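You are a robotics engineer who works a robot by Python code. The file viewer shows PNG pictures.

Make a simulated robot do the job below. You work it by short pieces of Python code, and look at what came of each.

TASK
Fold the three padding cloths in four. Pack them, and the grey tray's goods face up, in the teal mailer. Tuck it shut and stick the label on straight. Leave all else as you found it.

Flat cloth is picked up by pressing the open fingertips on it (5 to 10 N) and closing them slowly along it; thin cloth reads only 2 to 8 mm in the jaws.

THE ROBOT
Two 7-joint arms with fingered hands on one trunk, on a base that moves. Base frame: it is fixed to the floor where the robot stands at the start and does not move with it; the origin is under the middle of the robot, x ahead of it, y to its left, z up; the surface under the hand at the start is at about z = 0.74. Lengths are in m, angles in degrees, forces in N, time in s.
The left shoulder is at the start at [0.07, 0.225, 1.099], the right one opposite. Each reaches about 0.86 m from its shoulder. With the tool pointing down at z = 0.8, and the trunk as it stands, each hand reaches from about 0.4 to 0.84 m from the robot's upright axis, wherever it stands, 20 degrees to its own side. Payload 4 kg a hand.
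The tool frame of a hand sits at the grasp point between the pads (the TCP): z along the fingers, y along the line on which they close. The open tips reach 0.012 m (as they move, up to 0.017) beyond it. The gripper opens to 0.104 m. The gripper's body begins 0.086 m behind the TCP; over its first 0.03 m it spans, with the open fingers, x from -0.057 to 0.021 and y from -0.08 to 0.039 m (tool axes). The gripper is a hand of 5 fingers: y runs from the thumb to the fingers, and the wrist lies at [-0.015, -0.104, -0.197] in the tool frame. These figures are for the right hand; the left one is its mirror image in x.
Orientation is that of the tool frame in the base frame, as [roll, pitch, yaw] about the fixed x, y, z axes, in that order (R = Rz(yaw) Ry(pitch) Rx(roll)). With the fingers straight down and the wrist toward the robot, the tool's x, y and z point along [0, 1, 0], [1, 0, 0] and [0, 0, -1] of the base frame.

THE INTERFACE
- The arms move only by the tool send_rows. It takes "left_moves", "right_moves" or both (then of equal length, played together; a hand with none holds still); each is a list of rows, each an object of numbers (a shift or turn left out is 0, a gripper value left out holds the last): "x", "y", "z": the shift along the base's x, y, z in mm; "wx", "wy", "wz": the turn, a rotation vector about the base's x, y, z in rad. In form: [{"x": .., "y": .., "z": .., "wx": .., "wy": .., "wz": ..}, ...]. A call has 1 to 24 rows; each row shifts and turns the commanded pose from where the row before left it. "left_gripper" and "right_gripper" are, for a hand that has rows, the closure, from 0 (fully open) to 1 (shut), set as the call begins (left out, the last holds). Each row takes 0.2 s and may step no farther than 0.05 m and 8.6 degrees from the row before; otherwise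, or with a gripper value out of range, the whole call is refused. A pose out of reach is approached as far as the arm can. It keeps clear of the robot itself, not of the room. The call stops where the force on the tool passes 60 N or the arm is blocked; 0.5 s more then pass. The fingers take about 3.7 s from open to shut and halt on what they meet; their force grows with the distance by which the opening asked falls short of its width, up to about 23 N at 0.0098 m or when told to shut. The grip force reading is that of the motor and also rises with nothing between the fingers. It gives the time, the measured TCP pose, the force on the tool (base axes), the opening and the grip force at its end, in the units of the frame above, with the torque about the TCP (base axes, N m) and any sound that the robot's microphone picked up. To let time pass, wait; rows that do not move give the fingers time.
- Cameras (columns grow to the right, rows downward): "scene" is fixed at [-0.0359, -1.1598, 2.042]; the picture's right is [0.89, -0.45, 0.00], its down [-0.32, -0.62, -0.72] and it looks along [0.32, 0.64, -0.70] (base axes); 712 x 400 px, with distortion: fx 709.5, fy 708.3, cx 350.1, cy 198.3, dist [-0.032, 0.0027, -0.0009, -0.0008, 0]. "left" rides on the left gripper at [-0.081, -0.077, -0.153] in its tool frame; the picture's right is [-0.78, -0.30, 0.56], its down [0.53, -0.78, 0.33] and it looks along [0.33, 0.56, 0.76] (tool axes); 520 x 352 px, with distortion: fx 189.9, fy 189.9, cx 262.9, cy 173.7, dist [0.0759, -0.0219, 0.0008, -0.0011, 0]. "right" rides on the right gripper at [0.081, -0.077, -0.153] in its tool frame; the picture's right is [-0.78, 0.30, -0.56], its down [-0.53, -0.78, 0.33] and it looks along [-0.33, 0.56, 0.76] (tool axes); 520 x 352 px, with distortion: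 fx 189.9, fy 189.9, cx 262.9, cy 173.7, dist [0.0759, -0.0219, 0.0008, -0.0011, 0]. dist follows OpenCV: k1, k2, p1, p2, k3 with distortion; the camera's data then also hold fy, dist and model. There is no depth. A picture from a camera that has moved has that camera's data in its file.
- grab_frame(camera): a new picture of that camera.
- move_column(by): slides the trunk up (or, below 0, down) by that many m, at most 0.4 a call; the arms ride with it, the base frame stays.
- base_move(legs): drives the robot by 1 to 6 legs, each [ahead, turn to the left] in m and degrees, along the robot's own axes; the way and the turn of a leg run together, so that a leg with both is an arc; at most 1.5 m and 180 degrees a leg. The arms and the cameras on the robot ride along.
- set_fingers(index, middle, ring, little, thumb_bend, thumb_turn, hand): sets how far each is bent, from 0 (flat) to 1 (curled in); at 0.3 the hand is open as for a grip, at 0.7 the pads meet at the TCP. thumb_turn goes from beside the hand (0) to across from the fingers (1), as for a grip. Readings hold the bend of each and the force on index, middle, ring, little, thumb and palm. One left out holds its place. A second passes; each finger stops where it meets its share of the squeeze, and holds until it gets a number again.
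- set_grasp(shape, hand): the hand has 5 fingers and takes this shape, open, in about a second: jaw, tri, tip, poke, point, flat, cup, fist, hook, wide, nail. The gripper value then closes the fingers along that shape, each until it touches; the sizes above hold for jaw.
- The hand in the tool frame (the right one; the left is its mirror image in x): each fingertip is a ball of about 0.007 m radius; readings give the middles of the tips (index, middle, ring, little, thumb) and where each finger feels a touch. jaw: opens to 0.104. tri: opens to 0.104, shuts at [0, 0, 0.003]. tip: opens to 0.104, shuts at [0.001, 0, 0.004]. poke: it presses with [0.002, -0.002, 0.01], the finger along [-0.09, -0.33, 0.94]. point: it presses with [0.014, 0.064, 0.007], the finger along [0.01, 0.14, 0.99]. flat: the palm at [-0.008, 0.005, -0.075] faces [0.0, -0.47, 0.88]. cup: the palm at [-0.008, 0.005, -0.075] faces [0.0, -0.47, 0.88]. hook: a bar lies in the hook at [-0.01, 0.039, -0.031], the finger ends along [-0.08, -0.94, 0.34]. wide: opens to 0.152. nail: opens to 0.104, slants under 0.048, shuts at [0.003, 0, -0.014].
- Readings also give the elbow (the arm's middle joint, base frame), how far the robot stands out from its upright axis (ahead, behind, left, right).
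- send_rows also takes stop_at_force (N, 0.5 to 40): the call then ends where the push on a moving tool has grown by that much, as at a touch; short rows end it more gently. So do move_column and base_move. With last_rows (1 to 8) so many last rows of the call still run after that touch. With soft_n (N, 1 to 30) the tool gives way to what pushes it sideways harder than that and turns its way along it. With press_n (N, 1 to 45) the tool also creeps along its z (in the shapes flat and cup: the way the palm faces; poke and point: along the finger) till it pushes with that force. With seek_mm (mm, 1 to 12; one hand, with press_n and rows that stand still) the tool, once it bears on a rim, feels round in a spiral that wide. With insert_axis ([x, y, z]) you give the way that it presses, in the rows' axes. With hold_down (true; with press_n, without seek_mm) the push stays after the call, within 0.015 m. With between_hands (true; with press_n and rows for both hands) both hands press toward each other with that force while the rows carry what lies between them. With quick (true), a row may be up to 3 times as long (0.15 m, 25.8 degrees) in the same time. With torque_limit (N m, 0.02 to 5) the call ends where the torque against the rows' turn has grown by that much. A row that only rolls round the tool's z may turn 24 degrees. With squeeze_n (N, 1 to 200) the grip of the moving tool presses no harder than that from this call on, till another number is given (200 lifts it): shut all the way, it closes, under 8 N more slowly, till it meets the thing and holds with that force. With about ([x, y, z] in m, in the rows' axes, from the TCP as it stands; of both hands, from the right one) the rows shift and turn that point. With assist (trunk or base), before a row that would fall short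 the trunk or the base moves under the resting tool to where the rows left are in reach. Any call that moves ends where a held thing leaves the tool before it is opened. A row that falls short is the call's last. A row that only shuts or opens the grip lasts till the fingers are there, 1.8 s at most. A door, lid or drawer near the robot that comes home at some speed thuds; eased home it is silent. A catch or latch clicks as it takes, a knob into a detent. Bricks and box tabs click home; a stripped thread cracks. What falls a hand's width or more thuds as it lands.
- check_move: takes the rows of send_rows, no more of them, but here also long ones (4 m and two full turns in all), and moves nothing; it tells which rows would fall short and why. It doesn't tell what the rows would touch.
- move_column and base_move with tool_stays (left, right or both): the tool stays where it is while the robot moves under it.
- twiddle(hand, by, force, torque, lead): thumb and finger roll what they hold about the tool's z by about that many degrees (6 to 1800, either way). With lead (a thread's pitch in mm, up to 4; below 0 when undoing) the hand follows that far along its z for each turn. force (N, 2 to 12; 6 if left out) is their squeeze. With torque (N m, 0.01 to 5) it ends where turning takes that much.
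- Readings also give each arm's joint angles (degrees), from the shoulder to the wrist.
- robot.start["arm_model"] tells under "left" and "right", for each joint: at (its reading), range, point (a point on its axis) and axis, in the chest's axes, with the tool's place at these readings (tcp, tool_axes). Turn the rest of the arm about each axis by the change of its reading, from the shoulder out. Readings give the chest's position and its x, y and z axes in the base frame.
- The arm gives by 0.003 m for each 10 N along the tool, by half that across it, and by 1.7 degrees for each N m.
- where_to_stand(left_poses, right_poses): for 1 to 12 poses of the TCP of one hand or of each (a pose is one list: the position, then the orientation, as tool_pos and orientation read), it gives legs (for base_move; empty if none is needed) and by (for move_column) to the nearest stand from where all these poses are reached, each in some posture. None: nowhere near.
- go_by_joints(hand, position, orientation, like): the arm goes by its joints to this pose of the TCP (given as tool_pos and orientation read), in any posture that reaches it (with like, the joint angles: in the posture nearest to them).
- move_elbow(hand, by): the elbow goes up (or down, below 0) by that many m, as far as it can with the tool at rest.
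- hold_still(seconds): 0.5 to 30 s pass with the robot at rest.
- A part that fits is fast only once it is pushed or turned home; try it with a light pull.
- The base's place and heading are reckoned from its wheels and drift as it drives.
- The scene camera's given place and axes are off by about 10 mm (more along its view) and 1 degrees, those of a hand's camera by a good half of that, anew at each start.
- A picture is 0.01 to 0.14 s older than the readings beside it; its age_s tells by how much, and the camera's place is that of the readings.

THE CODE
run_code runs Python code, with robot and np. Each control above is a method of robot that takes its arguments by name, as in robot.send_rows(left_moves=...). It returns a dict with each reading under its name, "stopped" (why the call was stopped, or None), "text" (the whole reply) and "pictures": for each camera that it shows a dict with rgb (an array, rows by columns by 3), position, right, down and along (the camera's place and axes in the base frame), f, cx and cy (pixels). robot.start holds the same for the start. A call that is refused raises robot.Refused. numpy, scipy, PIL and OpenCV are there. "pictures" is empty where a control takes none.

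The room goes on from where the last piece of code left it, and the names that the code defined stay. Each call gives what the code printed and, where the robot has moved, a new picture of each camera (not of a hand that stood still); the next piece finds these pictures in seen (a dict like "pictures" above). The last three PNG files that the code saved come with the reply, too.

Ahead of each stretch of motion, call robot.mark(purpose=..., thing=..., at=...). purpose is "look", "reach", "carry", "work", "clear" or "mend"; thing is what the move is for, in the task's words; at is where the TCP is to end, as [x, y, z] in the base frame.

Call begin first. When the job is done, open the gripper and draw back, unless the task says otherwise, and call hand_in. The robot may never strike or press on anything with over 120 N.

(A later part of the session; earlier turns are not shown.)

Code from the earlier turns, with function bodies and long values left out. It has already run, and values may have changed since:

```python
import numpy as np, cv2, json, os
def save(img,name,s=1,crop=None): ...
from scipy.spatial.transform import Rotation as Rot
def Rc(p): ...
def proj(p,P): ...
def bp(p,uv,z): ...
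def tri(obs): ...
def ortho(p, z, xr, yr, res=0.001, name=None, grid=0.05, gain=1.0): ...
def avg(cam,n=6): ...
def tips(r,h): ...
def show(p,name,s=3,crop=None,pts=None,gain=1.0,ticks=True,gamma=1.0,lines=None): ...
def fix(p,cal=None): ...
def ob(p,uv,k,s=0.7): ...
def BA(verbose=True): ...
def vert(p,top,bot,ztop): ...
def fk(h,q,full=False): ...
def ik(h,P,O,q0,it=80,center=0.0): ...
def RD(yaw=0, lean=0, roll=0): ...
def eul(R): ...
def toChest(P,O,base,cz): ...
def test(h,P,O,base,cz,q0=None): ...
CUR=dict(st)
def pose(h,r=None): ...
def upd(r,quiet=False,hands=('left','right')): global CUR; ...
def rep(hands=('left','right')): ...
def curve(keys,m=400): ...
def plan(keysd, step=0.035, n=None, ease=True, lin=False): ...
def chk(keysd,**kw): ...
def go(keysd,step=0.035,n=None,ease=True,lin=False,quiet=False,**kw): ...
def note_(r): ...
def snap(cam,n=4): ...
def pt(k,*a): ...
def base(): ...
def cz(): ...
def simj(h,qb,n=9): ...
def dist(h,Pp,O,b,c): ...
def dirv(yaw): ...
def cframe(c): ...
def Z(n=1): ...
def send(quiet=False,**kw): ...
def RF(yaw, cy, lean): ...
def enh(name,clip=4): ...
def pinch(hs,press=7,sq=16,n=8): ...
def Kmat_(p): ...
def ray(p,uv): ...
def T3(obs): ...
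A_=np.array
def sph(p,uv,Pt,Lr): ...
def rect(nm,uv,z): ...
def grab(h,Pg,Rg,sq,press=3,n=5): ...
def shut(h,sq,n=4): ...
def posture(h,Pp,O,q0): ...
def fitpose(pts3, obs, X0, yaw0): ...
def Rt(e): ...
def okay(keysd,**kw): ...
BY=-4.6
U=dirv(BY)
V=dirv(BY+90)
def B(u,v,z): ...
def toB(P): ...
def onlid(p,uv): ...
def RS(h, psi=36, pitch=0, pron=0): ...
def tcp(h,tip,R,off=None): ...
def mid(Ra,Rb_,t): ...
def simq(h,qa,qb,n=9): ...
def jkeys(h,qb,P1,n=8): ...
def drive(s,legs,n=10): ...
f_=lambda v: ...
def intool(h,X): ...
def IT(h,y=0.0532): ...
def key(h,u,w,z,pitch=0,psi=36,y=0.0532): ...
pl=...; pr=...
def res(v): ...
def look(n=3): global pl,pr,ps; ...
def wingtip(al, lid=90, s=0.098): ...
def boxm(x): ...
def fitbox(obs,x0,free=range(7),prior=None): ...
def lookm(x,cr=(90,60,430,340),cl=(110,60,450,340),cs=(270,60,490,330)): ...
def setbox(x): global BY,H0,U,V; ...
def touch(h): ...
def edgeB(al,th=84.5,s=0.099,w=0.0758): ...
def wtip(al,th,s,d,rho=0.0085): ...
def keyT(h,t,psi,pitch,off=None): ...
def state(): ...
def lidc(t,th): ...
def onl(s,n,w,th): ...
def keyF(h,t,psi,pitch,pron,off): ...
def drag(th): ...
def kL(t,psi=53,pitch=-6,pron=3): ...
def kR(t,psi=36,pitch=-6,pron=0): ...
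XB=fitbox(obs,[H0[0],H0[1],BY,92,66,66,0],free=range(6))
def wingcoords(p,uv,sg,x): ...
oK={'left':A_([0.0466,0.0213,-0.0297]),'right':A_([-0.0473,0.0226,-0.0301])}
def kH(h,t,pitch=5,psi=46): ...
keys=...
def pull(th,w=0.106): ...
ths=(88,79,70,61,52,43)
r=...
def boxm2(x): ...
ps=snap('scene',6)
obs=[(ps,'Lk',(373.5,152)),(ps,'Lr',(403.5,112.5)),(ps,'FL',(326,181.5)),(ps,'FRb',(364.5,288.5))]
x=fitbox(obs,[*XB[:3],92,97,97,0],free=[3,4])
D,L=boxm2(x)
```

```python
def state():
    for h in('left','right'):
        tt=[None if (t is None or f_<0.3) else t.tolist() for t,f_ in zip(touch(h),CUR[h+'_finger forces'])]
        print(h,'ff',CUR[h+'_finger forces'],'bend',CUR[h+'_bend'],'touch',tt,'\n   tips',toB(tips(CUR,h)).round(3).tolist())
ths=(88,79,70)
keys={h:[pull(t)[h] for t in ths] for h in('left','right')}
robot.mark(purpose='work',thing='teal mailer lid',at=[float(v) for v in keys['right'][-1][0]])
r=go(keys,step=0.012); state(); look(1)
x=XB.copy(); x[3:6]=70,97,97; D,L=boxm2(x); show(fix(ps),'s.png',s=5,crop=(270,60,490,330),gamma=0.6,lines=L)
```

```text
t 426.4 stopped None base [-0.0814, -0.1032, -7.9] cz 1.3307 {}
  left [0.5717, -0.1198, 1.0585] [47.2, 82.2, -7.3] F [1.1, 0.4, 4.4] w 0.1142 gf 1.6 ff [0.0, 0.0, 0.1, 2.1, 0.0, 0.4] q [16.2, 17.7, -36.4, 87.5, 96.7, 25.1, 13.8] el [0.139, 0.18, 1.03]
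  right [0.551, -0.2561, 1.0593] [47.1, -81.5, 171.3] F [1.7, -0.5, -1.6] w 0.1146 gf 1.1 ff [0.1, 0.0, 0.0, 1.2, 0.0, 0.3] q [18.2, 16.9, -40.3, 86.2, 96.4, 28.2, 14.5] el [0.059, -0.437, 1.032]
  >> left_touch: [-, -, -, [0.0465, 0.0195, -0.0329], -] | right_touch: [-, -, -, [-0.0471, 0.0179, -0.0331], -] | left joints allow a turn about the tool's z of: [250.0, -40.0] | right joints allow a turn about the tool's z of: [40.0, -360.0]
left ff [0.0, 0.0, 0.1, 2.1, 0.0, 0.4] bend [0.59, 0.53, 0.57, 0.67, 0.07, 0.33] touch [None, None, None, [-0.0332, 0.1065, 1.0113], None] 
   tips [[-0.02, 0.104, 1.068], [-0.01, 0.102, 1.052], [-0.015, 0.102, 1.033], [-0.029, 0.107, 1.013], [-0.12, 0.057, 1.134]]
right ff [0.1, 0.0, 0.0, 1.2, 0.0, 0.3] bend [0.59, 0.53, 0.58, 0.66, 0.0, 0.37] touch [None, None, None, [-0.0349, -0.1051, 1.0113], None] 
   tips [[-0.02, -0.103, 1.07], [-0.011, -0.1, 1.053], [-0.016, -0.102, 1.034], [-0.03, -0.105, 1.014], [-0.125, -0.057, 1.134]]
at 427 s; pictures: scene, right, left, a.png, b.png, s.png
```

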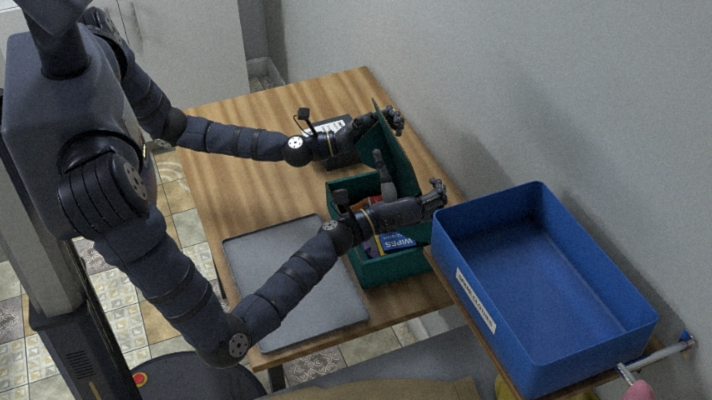

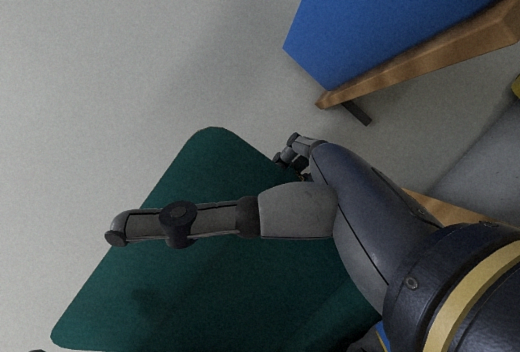

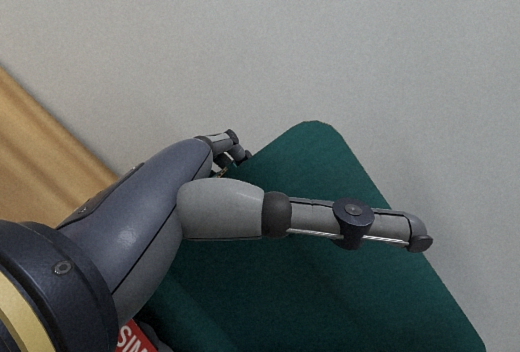

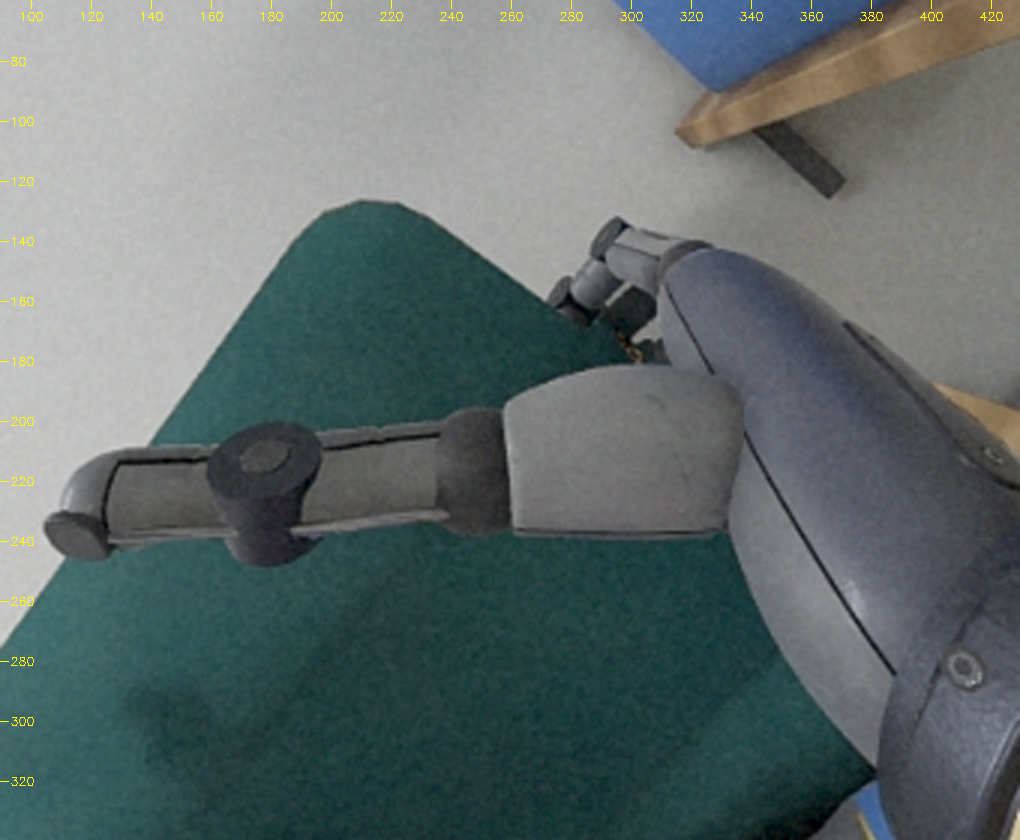

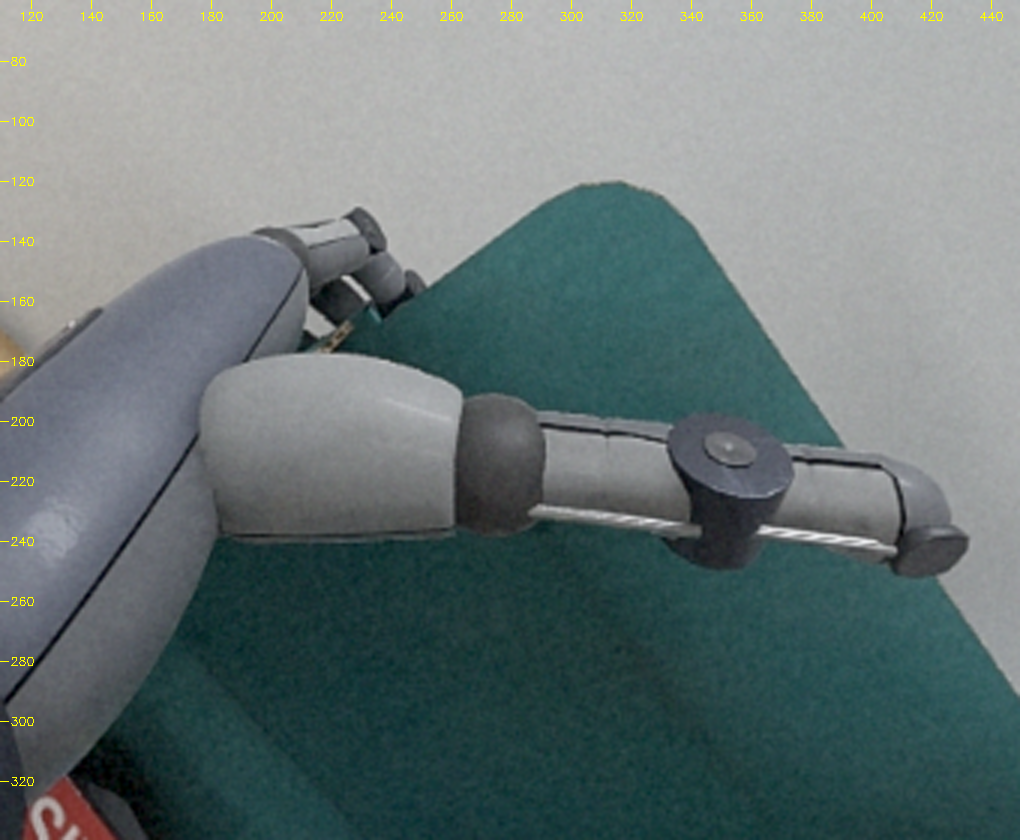

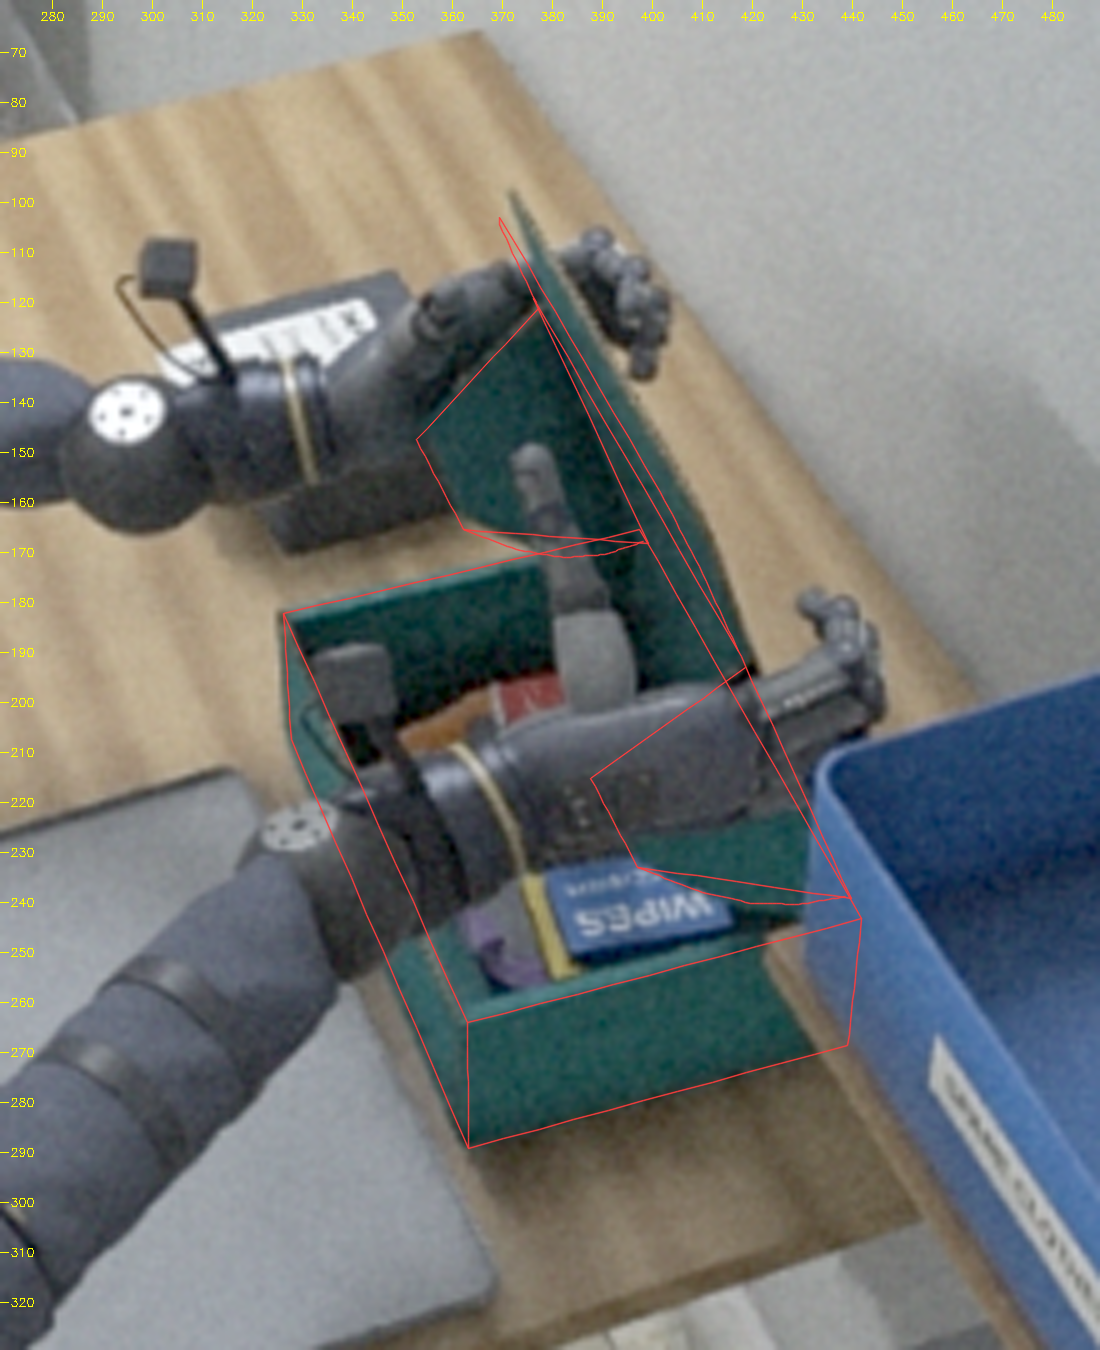

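```python
ths=(61,52,43)
keys={h:[pull(t)[h] for t in ths] for h in('left','right')}
robot.mark(purpose='work',thing='teal mailer lid',at=[float(v) for v in keys['right'][-1][0]])
r=go(keys,step=0.011); state(); look(1)
x=XB.copy(); x[3:6]=44,97,97; D,L=boxm2(x); show(fix(ps),'s.png',s=5,crop=(270,60,490,330),gamma=0.6,lines=L)
```

```text
t 429.2 stopped None base [-0.0814, -0.1032, -7.9] cz 1.3307 {}
  left [0.5131, -0.1109, 1.0284] [45.7, 61.6, -8.5] F [-0.5, 1.8, 5.1] w 0.1142 gf 1.0 ff [0.0, 0.0, 0.0, 1.4, 0.1, 0.7] q [18.1, 20.0, -51.9, 72.1, 59.9, 55.5, 51.3] el [0.146, 0.188, 1.035]
  right [0.493, -0.2481, 1.0283] [45.9, -62.3, 171.6] F [0.1, -0.8, -0.7] w 0.1146 gf 1.4 ff [0.0, 0.1, 0.0, 1.3, 0.1, 0.6] q [19.2, 18.2, -54.2, 71.7, 62.5, 55.8, 48.0] el [0.06, -0.442, 1.034]
  >> left_touch: [-, -, -, [0.0477, 0.0182, -0.0342], -] | right_touch: [-, -, -, [-0.0469, 0.0185, -0.0328], -] | left joints allow a turn about the tool's z of: [100.0, -240.0] | right joints allow a turn about the tool's z of: [240.0, -100.0]
left ff [0.0, 0.0, 0.0, 1.4, 0.1, 0.7] bend [0.59, 0.53, 0.57, 0.67, 0.07, 0.33] touch [None, None, None, [-0.0769, 0.1068, 0.9813], None] 
   tips [[-0.083, 0.105, 1.041], [-0.068, 0.102, 1.029], [-0.066, 0.102, 1.01], [-0.072, 0.107, 0.986], [-0.2, 0.058, 1.068]]
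right ff [0.0, 0.1, 0.0, 1.3, 0.1, 0.6] bend [0.59, 0.53, 0.58, 0.66, 0.0, 0.37] touch [None, None, None, [-0.0776, -0.1054, 0.9823], None] 
   tips [[-0.083, -0.103, 1.042], [-0.069, -0.101, 1.029], [-0.067, -0.102, 1.009], [-0.074, -0.106, 0.986], [-0.202, -0.056, 1.069]]
at 429 s; pictures: scene, right, left, a.png, b.png, s.png
```

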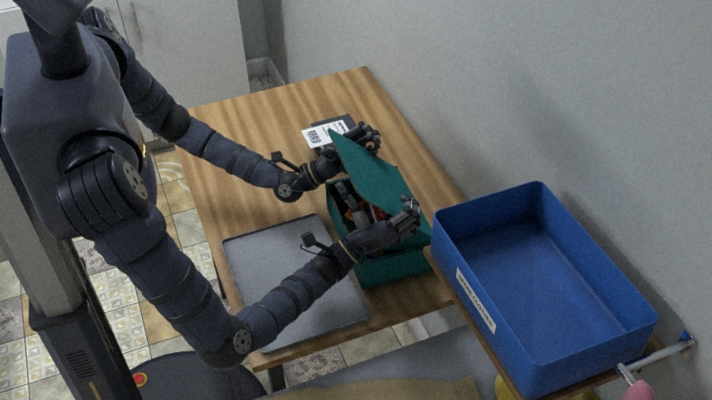

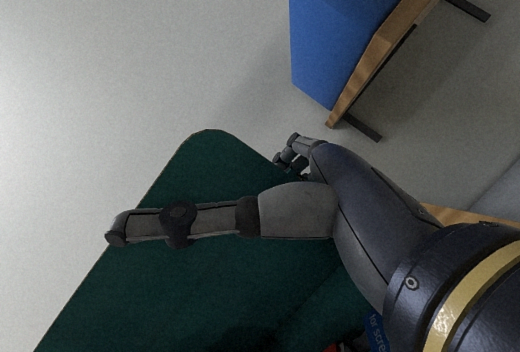

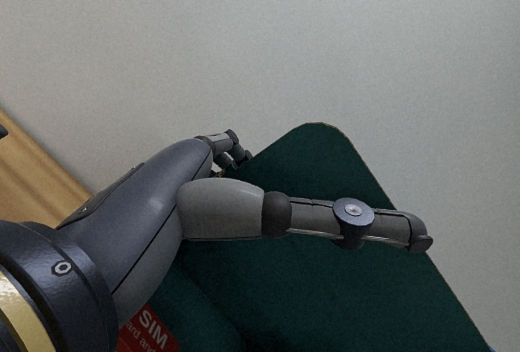

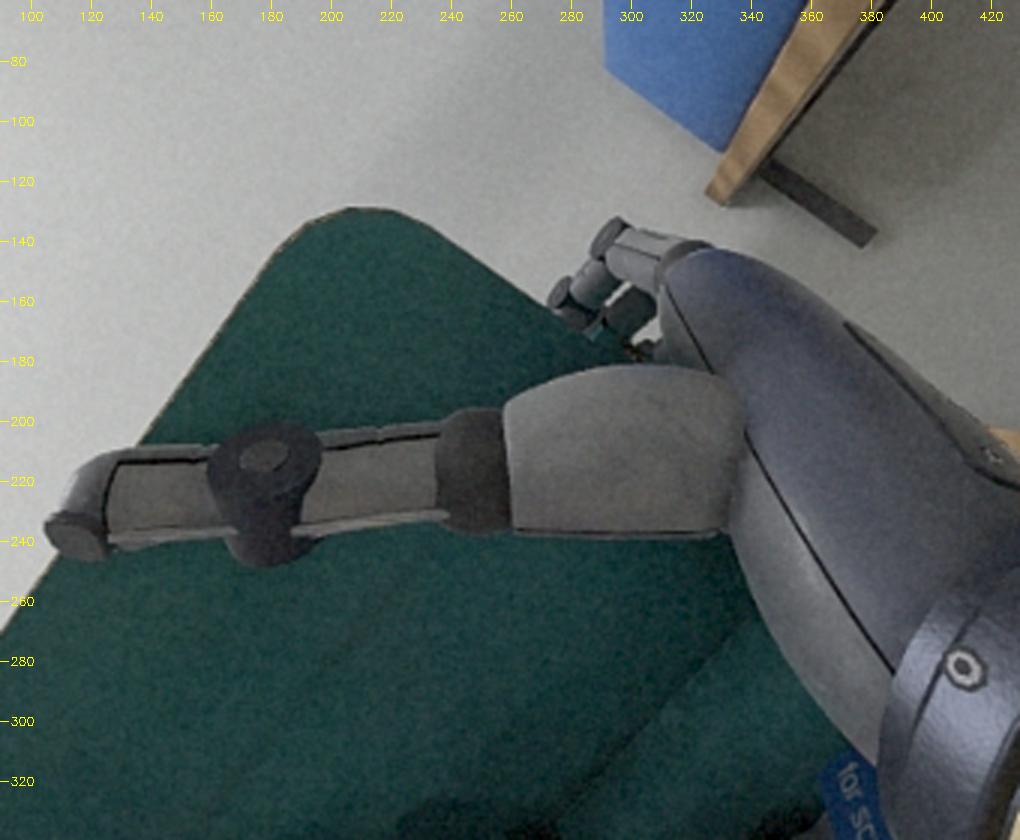

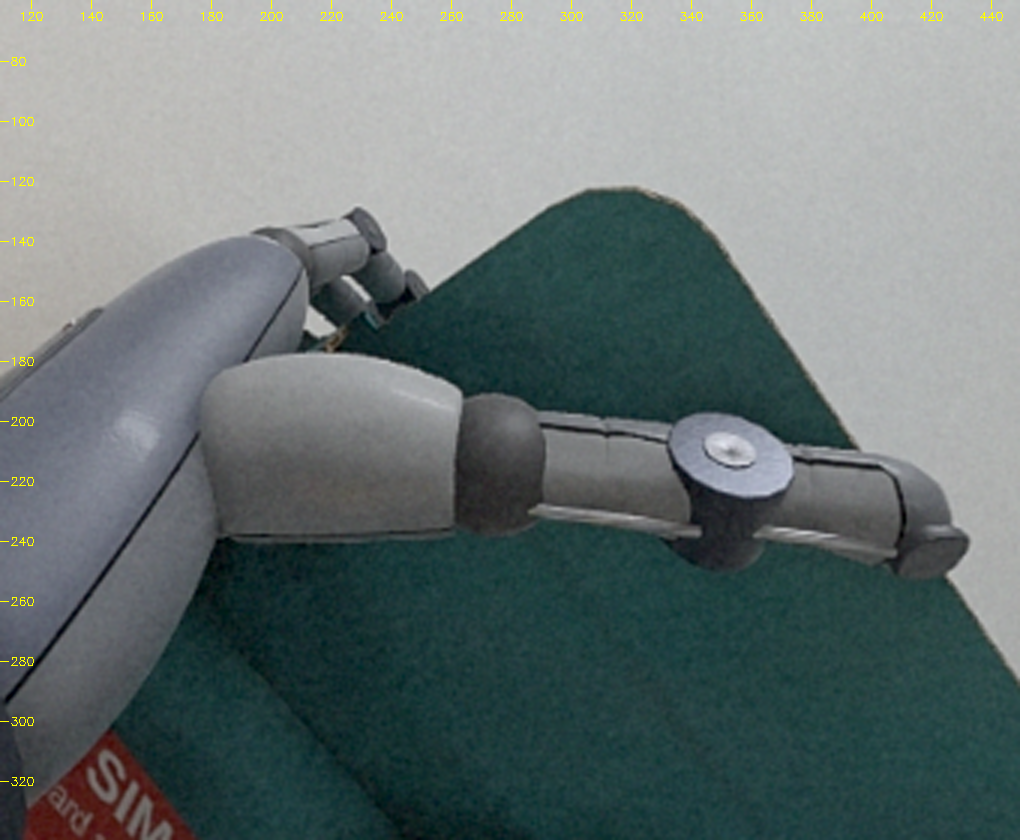

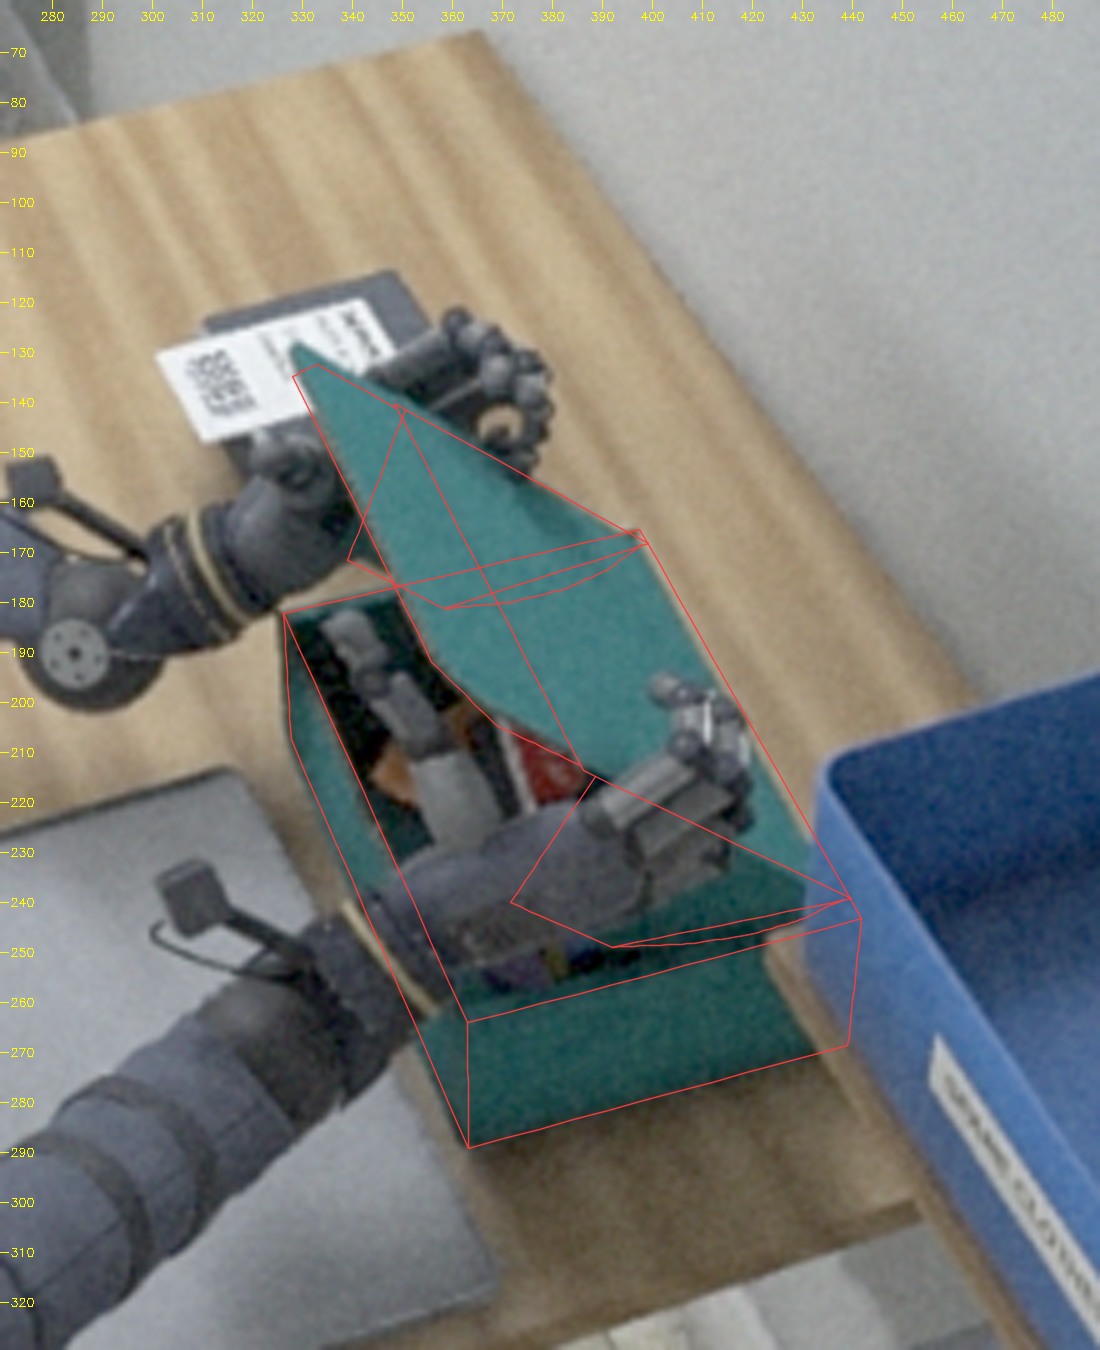

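```python
look(4)
show(fix(ps),'s.png',s=10,crop=(310,160,420,270),gamma=0.55)
show(fix(pr),'a.png',s=2,gamma=0.55); show(fix(pl),'b.png',s=2,gamma=0.55)
P,R=pose('right')
for nm,a,b in(('tip',(338.5,186),(118,236)),('IP',(344.5,194.5),(178,224)),('MCP',(356,208.5),(249,217)),('base',(364,229),(328,208))):
    X,e=T3([(ps,a),(pr,b)]); print(nm,(R.T@(X-P)).round(4),e)
print(CUR['right_fingertips'][4])
def lidT(h,off,k=None,th=44):
    P,R=pose(h) if k is None else k; o=A_(off,float)*([1,1,1] if h=='right' else [-1,1,1]); t=toB(P+R@o)[0]; s_,n_=lidc(t,th); return np.round([s_,n_,abs(t[1])],4)
for o in([0,-0.06,0.002],[0,-0.034,0.005],[0,-0.008,0.003],[-0.0466,0.0213,-0.0297]): print(o,lidT('left',o))
```

```text
tip [ 0.0873 -0.0692 -0.0471] [0.0018, 0.0018]
IP [ 0.0704 -0.0577 -0.0565] [0.0001, 0.0001]
MCP [ 0.0414 -0.0409 -0.0691] [0.0011, 0.0011]
base [ 0.0121 -0.0251 -0.0967] [0.0023, 0.0023]
[0.0878, -0.0662, -0.0468]
[0, -0.06, 0.002] [0.1634 0.0138 0.0266]
[0, -0.034, 0.005] [ 0.1571 -0.0061  0.0425]
[0, -0.008, 0.003] [ 0.1518 -0.0226  0.062 ]
[-0.0466, 0.0213, -0.0297] [ 0.1077 -0.0069  0.1057]
at 429 s; pictures: s.png, a.png, b.png
```

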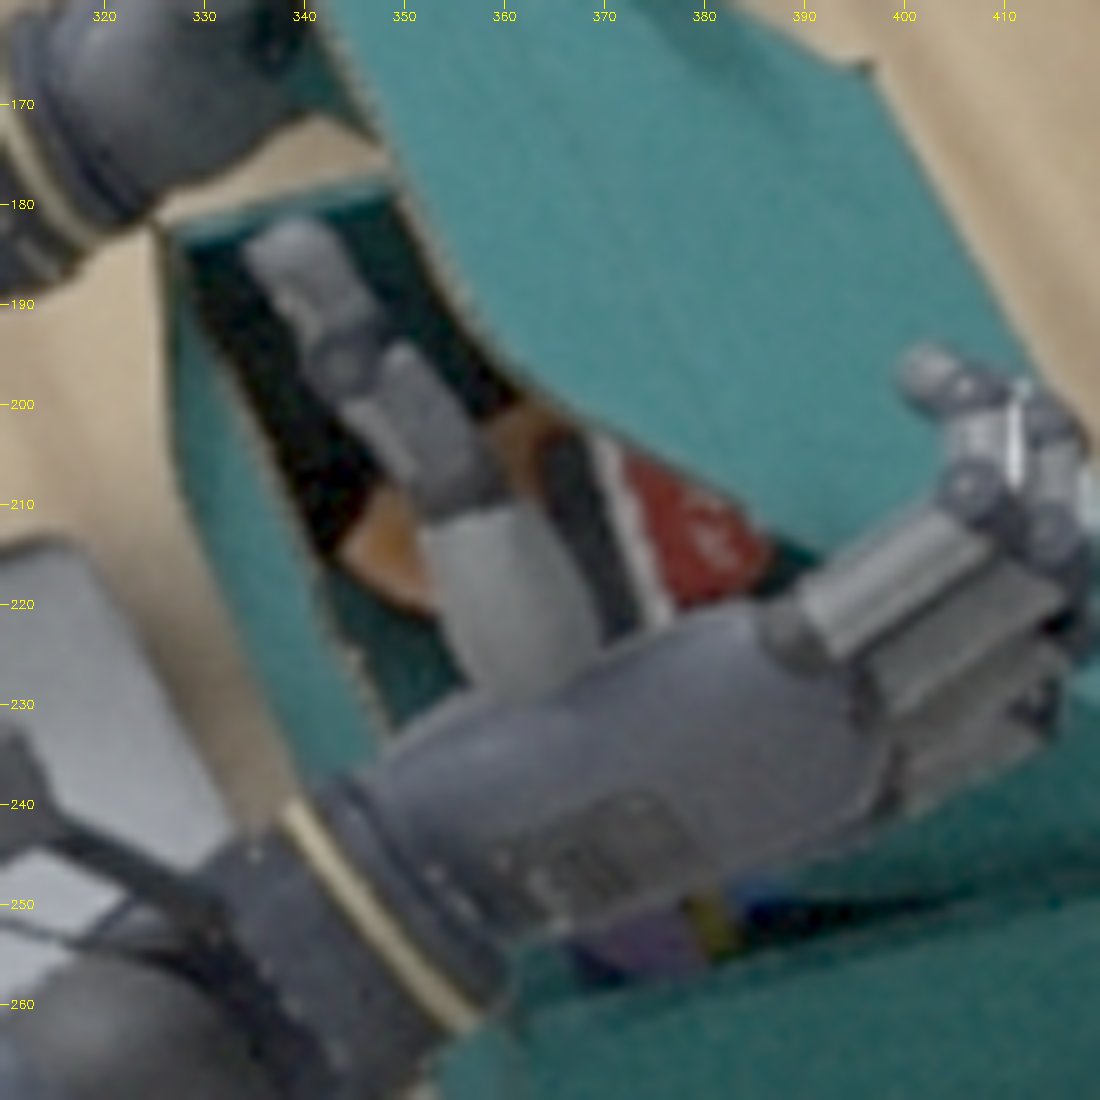

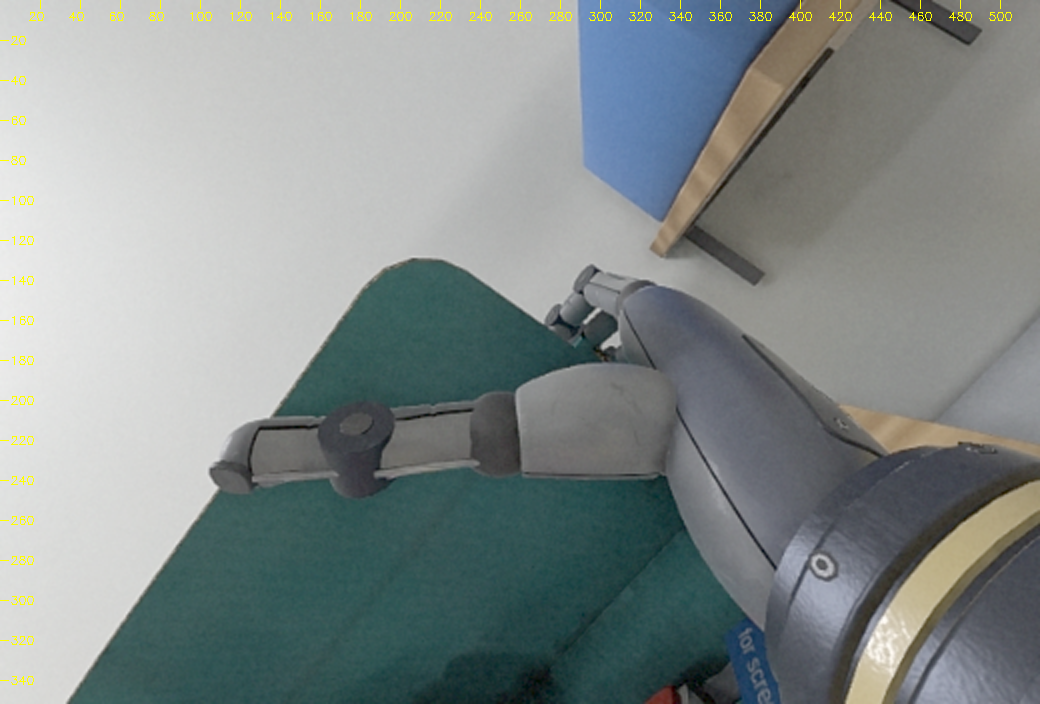

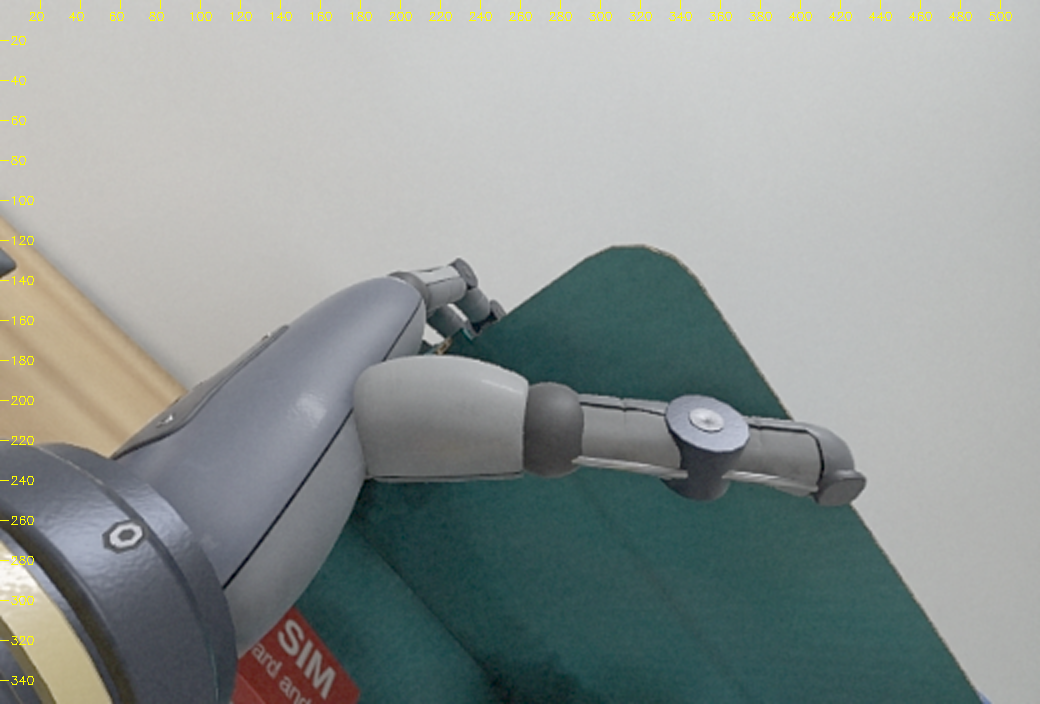

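```python
def flapP(th,ph,t,off=0.0095,v=0.0):
    a=np.radians(th); b=np.radians(th-ph)
    c=A_([-0.174*np.cos(a),0.905+0.174*np.sin(a)]); d=A_([-np.cos(b),np.sin(b)]); n=A_([np.sin(b),np.cos(b)])
    q=c+t*d+off*n; return A_([q[0],v,q[1]])
def lidP(th,s,off=0.0085,v=0.0):
    q=onl(s,-off,v,th); return q
def RB(lean,yaw=0,roll=0): return RD(BY+yaw,lean,roll)
def kTh(t,lean,c=0.33,yaw=0):
    R=RB(lean,yaw); return (B(*t)-R@A_([0,-0.06+0.052*c,0.004]),R)
print(RB(0).round(3),RB(30).round(3))
P,R=pose('right')
e1=(P-0.036*V+A_([0,0,0.003]),R); e2=(P-0.045*V-0.06*U+A_([0,0,0.012]),RS('right',46,-20)); e3=(P-0.04*V-0.125*U+A_([0,0,0.04]),RS('right',46,-5,10))
okay({'right':[e1,e2,e3]},step=0.03)
k0=kTh(flapP(44,0,0.060,0.035),0)
m1=(B(-0.235,-0.10,1.14),mid(e3[1],k0[1],0.5)); m2=(B(-0.16,-0.02,1.145),mid(e3[1],k0[1],0.9))
print(np.degrees((Rot.from_matrix(k0[1])*Rot.from_matrix(e3[1]).inv()).magnitude()))
arc=[kTh(flapP(43,p,0.060),0) for p in(0,20,40,62)]
fin=[kTh(flapP(t,p,0.056),l,c) for t,p,l,c in((36,85,20,0.4),(30,106,39,0.46),(22,106,47,0.46))]
okay({'right':[e1,e2,e3,m1,m2,k0]+arc+fin},step=0.035)
for k in (e3,m1,m2,k0,arc[-1],fin[-1]):
    print(toB(k[0]+A_([[0.006,0.042,0.004],[-0.043,0.042,-0.016],[0,-0.043,0.004],[0.081,-0.077,-0.153],[-0.015,-0.104,-0.197]])@k[1].T).round(3).tolist())
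```

```text
[[ 0.141  0.99   0.   ]
 [ 0.99  -0.141  0.   ]
 [ 0.     0.    -1.   ]] [[ 0.141  0.857 -0.495]
 [ 0.99  -0.123  0.071]
 [ 0.    -0.5   -0.866]]
8 rows: every row is in reach

91.61507647316664
31 rows: right hand would fall short: row 9, 10, 11, 12, 13, 14, 15, 16, 21, 22, 23, 24 (row 9: joint 4 at its end (1 is at the shoulder); short by 0.013 m and 8.0 degrees; another posture of the arm reaches the last pose; with assist the robot looks for a place from which the rows are in reach)
right fingertips at the last pose, as now bent (base frame): [[0.48, -0.169, 0.878], [0.476, -0.186, 0.871], [0.473, -0.204, 0.88], [0.475, -0.223, 0.896], [0.446, -0.084, 0.971]]
[[-0.184, -0.134, 1.082], [-0.194, -0.156, 1.035], [-0.243, -0.077, 1.06], [-0.385, -0.151, 1.144], [-0.426, -0.18, 1.047]]
[[-0.194, -0.107, 1.151], [-0.207, -0.155, 1.134], [-0.273, -0.084, 1.127], [-0.358, -0.1, 1.285], [-0.409, -0.189, 1.248]]
[[-0.118, -0.016, 1.145], [-0.121, -0.067, 1.158], [-0.202, -0.017, 1.138], [-0.244, 0.044, 1.302], [-0.279, -0.056, 1.331]]
[[-0.059, 0.006, 1.093], [-0.059, -0.043, 1.113], [-0.144, -0.0, 1.093], [-0.178, 0.081, 1.25], [-0.205, -0.015, 1.294]]
[[-0.102, 0.006, 1.013], [-0.102, -0.043, 1.033], [-0.187, -0.0, 1.013], [-0.221, 0.081, 1.17], [-0.248, -0.015, 1.214]]
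[[-0.123, 0.006, 0.858], [-0.109, -0.043, 0.872], [-0.181, 0.0, 0.92], [-0.09, 0.081, 1.052], [-0.076, -0.015, 1.102]]
at 429 s; pictures: scene
```

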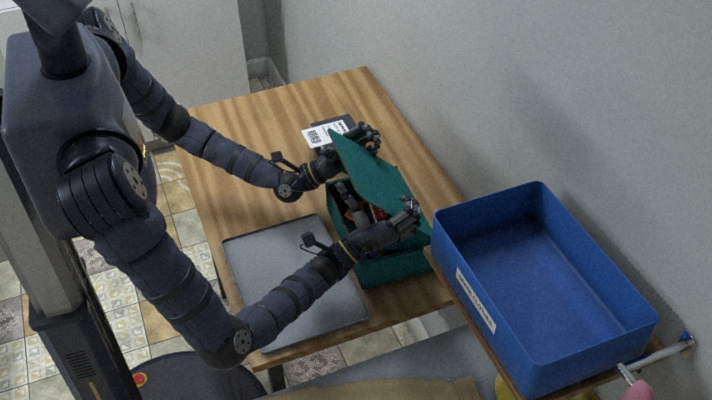

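```python
def RB(lean,yaw=0,roll=0): return RD(BY+yaw,-lean,roll)
P,R=pose('right')
e1=(P-0.037*V+A_([0,0,0.003]),R); e2=(P-0.045*V-0.035*U+A_([0,0,0.02]),RS('right',46,-18)); e3=(P-0.035*V-0.04*U+A_([0,0,0.105]),RS('right',46,12,12))
k0=kTh(flapP(44,0,0.060,0.030),0)
m1=(B(-0.125,-0.075,1.15),mid(e3[1],k0[1],0.5)); m2=(B(-0.11,-0.015,1.135),mid(e3[1],k0[1],0.92))
arc=[kTh(flapP(43,p,0.060),0) for p in(0,20,40,62)]
fin=[kTh(flapP(t,p,0.056),l,c) for t,p,l,c in((36,85,20,0.4),(30,106,39,0.46),(22,106,47,0.46))]
okay({'right':[e1,e2,e3,m1,m2,k0]},step=0.035)
okay({'right':[e1,e2,e3,m1,m2,k0]+arc+fin},step=0.035)
for k in (e1,e2,e3):
    print(toB(k[0]+A_(CUR['right_fingertips']+[[0,0.074,-0.04],[0.081,-0.077,-0.153],[-0.015,-0.104,-0.197]])@k[1].T).round(3).tolist())
print()
for k in (e3,m1,m2,k0,arc[-1],fin[-1]):
    print(toB(k[0]+A_([[0.006,0.042,0.004],[-0.043,0.042,-0.016],[0,-0.043,0.004],[0.081,-0.077,-0.153],[-0.015,-0.104,-0.197]])@k[1].T).round(3).tolist())
```

```text
22 rows: every row is in reach

31 rows: right hand would fall short: row 24 (row 24: the arm would meet the other arm; short by 0.012 m and 4.0 degrees; the last pose is in reach with the trunk moved by -0.05 m; with assist the robot looks for a place from which the rows are in reach)
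right fingertips at the last pose, as now bent (base frame): [[0.451, -0.165, 0.979], [0.456, -0.184, 0.978], [0.445, -0.2, 0.978], [0.426, -0.216, 0.981], [0.374, -0.074, 0.927]]
[[-0.083, -0.14, 1.045], [-0.069, -0.138, 1.032], [-0.067, -0.139, 1.012], [-0.074, -0.142, 0.989], [-0.202, -0.093, 1.072], [-0.069, -0.186, 1.043], [-0.272, -0.161, 1.028], [-0.272, -0.174, 0.92]]
[[-0.116, -0.148, 1.061], [-0.104, -0.146, 1.045], [-0.106, -0.147, 1.025], [-0.116, -0.15, 1.004], [-0.229, -0.102, 1.107], [-0.102, -0.194, 1.056], [-0.305, -0.17, 1.075], [-0.322, -0.183, 0.969]]
[[-0.114, -0.136, 1.146], [-0.112, -0.137, 1.126], [-0.123, -0.142, 1.111], [-0.143, -0.149, 1.098], [-0.192, -0.074, 1.232], [-0.102, -0.182, 1.144], [-0.27, -0.142, 1.256], [-0.338, -0.175, 1.177]]

[[-0.096, -0.128, 1.138], [-0.119, -0.153, 1.096], [-0.16, -0.072, 1.132], [-0.27, -0.142, 1.256], [-0.338, -0.175, 1.177]]
[[-0.084, -0.084, 1.155], [-0.101, -0.132, 1.142], [-0.164, -0.057, 1.142], [-0.225, -0.064, 1.311], [-0.285, -0.151, 1.286]]
[[-0.068, -0.011, 1.133], [-0.071, -0.062, 1.148], [-0.153, -0.012, 1.13], [-0.189, 0.055, 1.292], [-0.222, -0.043, 1.326]]
[[-0.063, 0.006, 1.089], [-0.063, -0.043, 1.109], [-0.148, 0.0, 1.089], [-0.182, 0.081, 1.246], [-0.209, -0.015, 1.29]]
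[[-0.102, 0.006, 1.013], [-0.102, -0.043, 1.033], [-0.187, -0.0, 1.013], [-0.221, 0.081, 1.17], [-0.248, -0.015, 1.214]]
[[-0.123, 0.006, 0.973], [-0.138, -0.043, 0.986], [-0.181, 0.0, 0.91], [-0.319, 0.081, 0.993], [-0.37, -0.015, 1.003]]
at 429 s; pictures: scene
```

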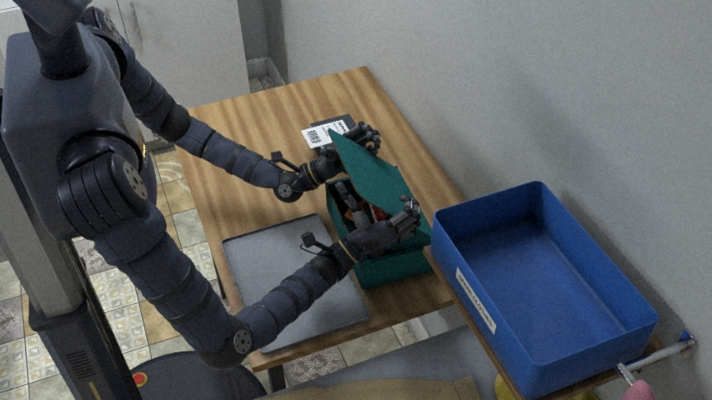

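```python
robot.mark(purpose='reach',thing='teal mailer tuck flap',at=[float(v) for v in k0[0]])
r=robot.set_fingers(thumb_bend=0.29,thumb_turn=1.0,hand='left'); upd(r,True)
P,R=pose('right'); e0=(P-0.008*V+0.003*U+A_([0,0,0.004]),R); e1=(P-0.037*V+0.002*U+A_([0,0,0.005]),R)
r=go({'right':[e0,e1,e2,e3]},step=0.025); state(); print(lidT('left',A_(CUR['left_fingertips'][4])*[-1,1,1]))
look(1)
```

```text
t 431.4 stopped stopped in row 3 (right hand): the held thing left the tool; the commanded pose is now the measured one base [-0.0814, -0.1032, -7.9] cz 1.3307 {}
  right [0.4849, -0.283, 1.0337] [45.7, -64.0, 171.8] F [0.5, 0.4, -1.8] w 0.1146 gf 0.1 ff [0.0, 0.1, 0.0, 0.0, 0.0, 0.0] q [17.2, 23.6, -52.0, 77.3, 64.6, 52.9, 48.5] el [0.043, -0.47, 1.039]
  >> left_touch: [-, -, -, [0.0483, 0.0192, -0.0334], -] | right joints allow a turn about the tool's z of: [230.0, -360.0] | stopped in row 3 (right hand): the held thing left the tool; the commanded pose is now the measured one
left ff [0.0, 0.0, 0.0, 2.2, 0.0, 0.5] bend [0.59, 0.53, 0.57, 0.67, 0.35, 0.97] touch [None, None, None, [-0.0757, 0.1067, 0.9815], None] 
   tips [[-0.083, 0.104, 1.041], [-0.068, 0.102, 1.03], [-0.066, 0.102, 1.01], [-0.073, 0.107, 0.986], [-0.13, 0.027, 1.01]]
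right ff [0.0, 0.1, 0.0, 0.0, 0.0, 0.0] bend [0.59, 0.53, 0.58, 0.67, 0.0, 0.37] touch [None, None, None, None, None] 
   tips [[-0.086, -0.139, 1.047], [-0.072, -0.136, 1.034], [-0.071, -0.138, 1.014], [-0.078, -0.142, 0.988], [-0.204, -0.092, 1.078]]
[0.166  0.0151 0.0267]
at 431 s; pictures: scene, right, left, a.png, b.png, s.png
```

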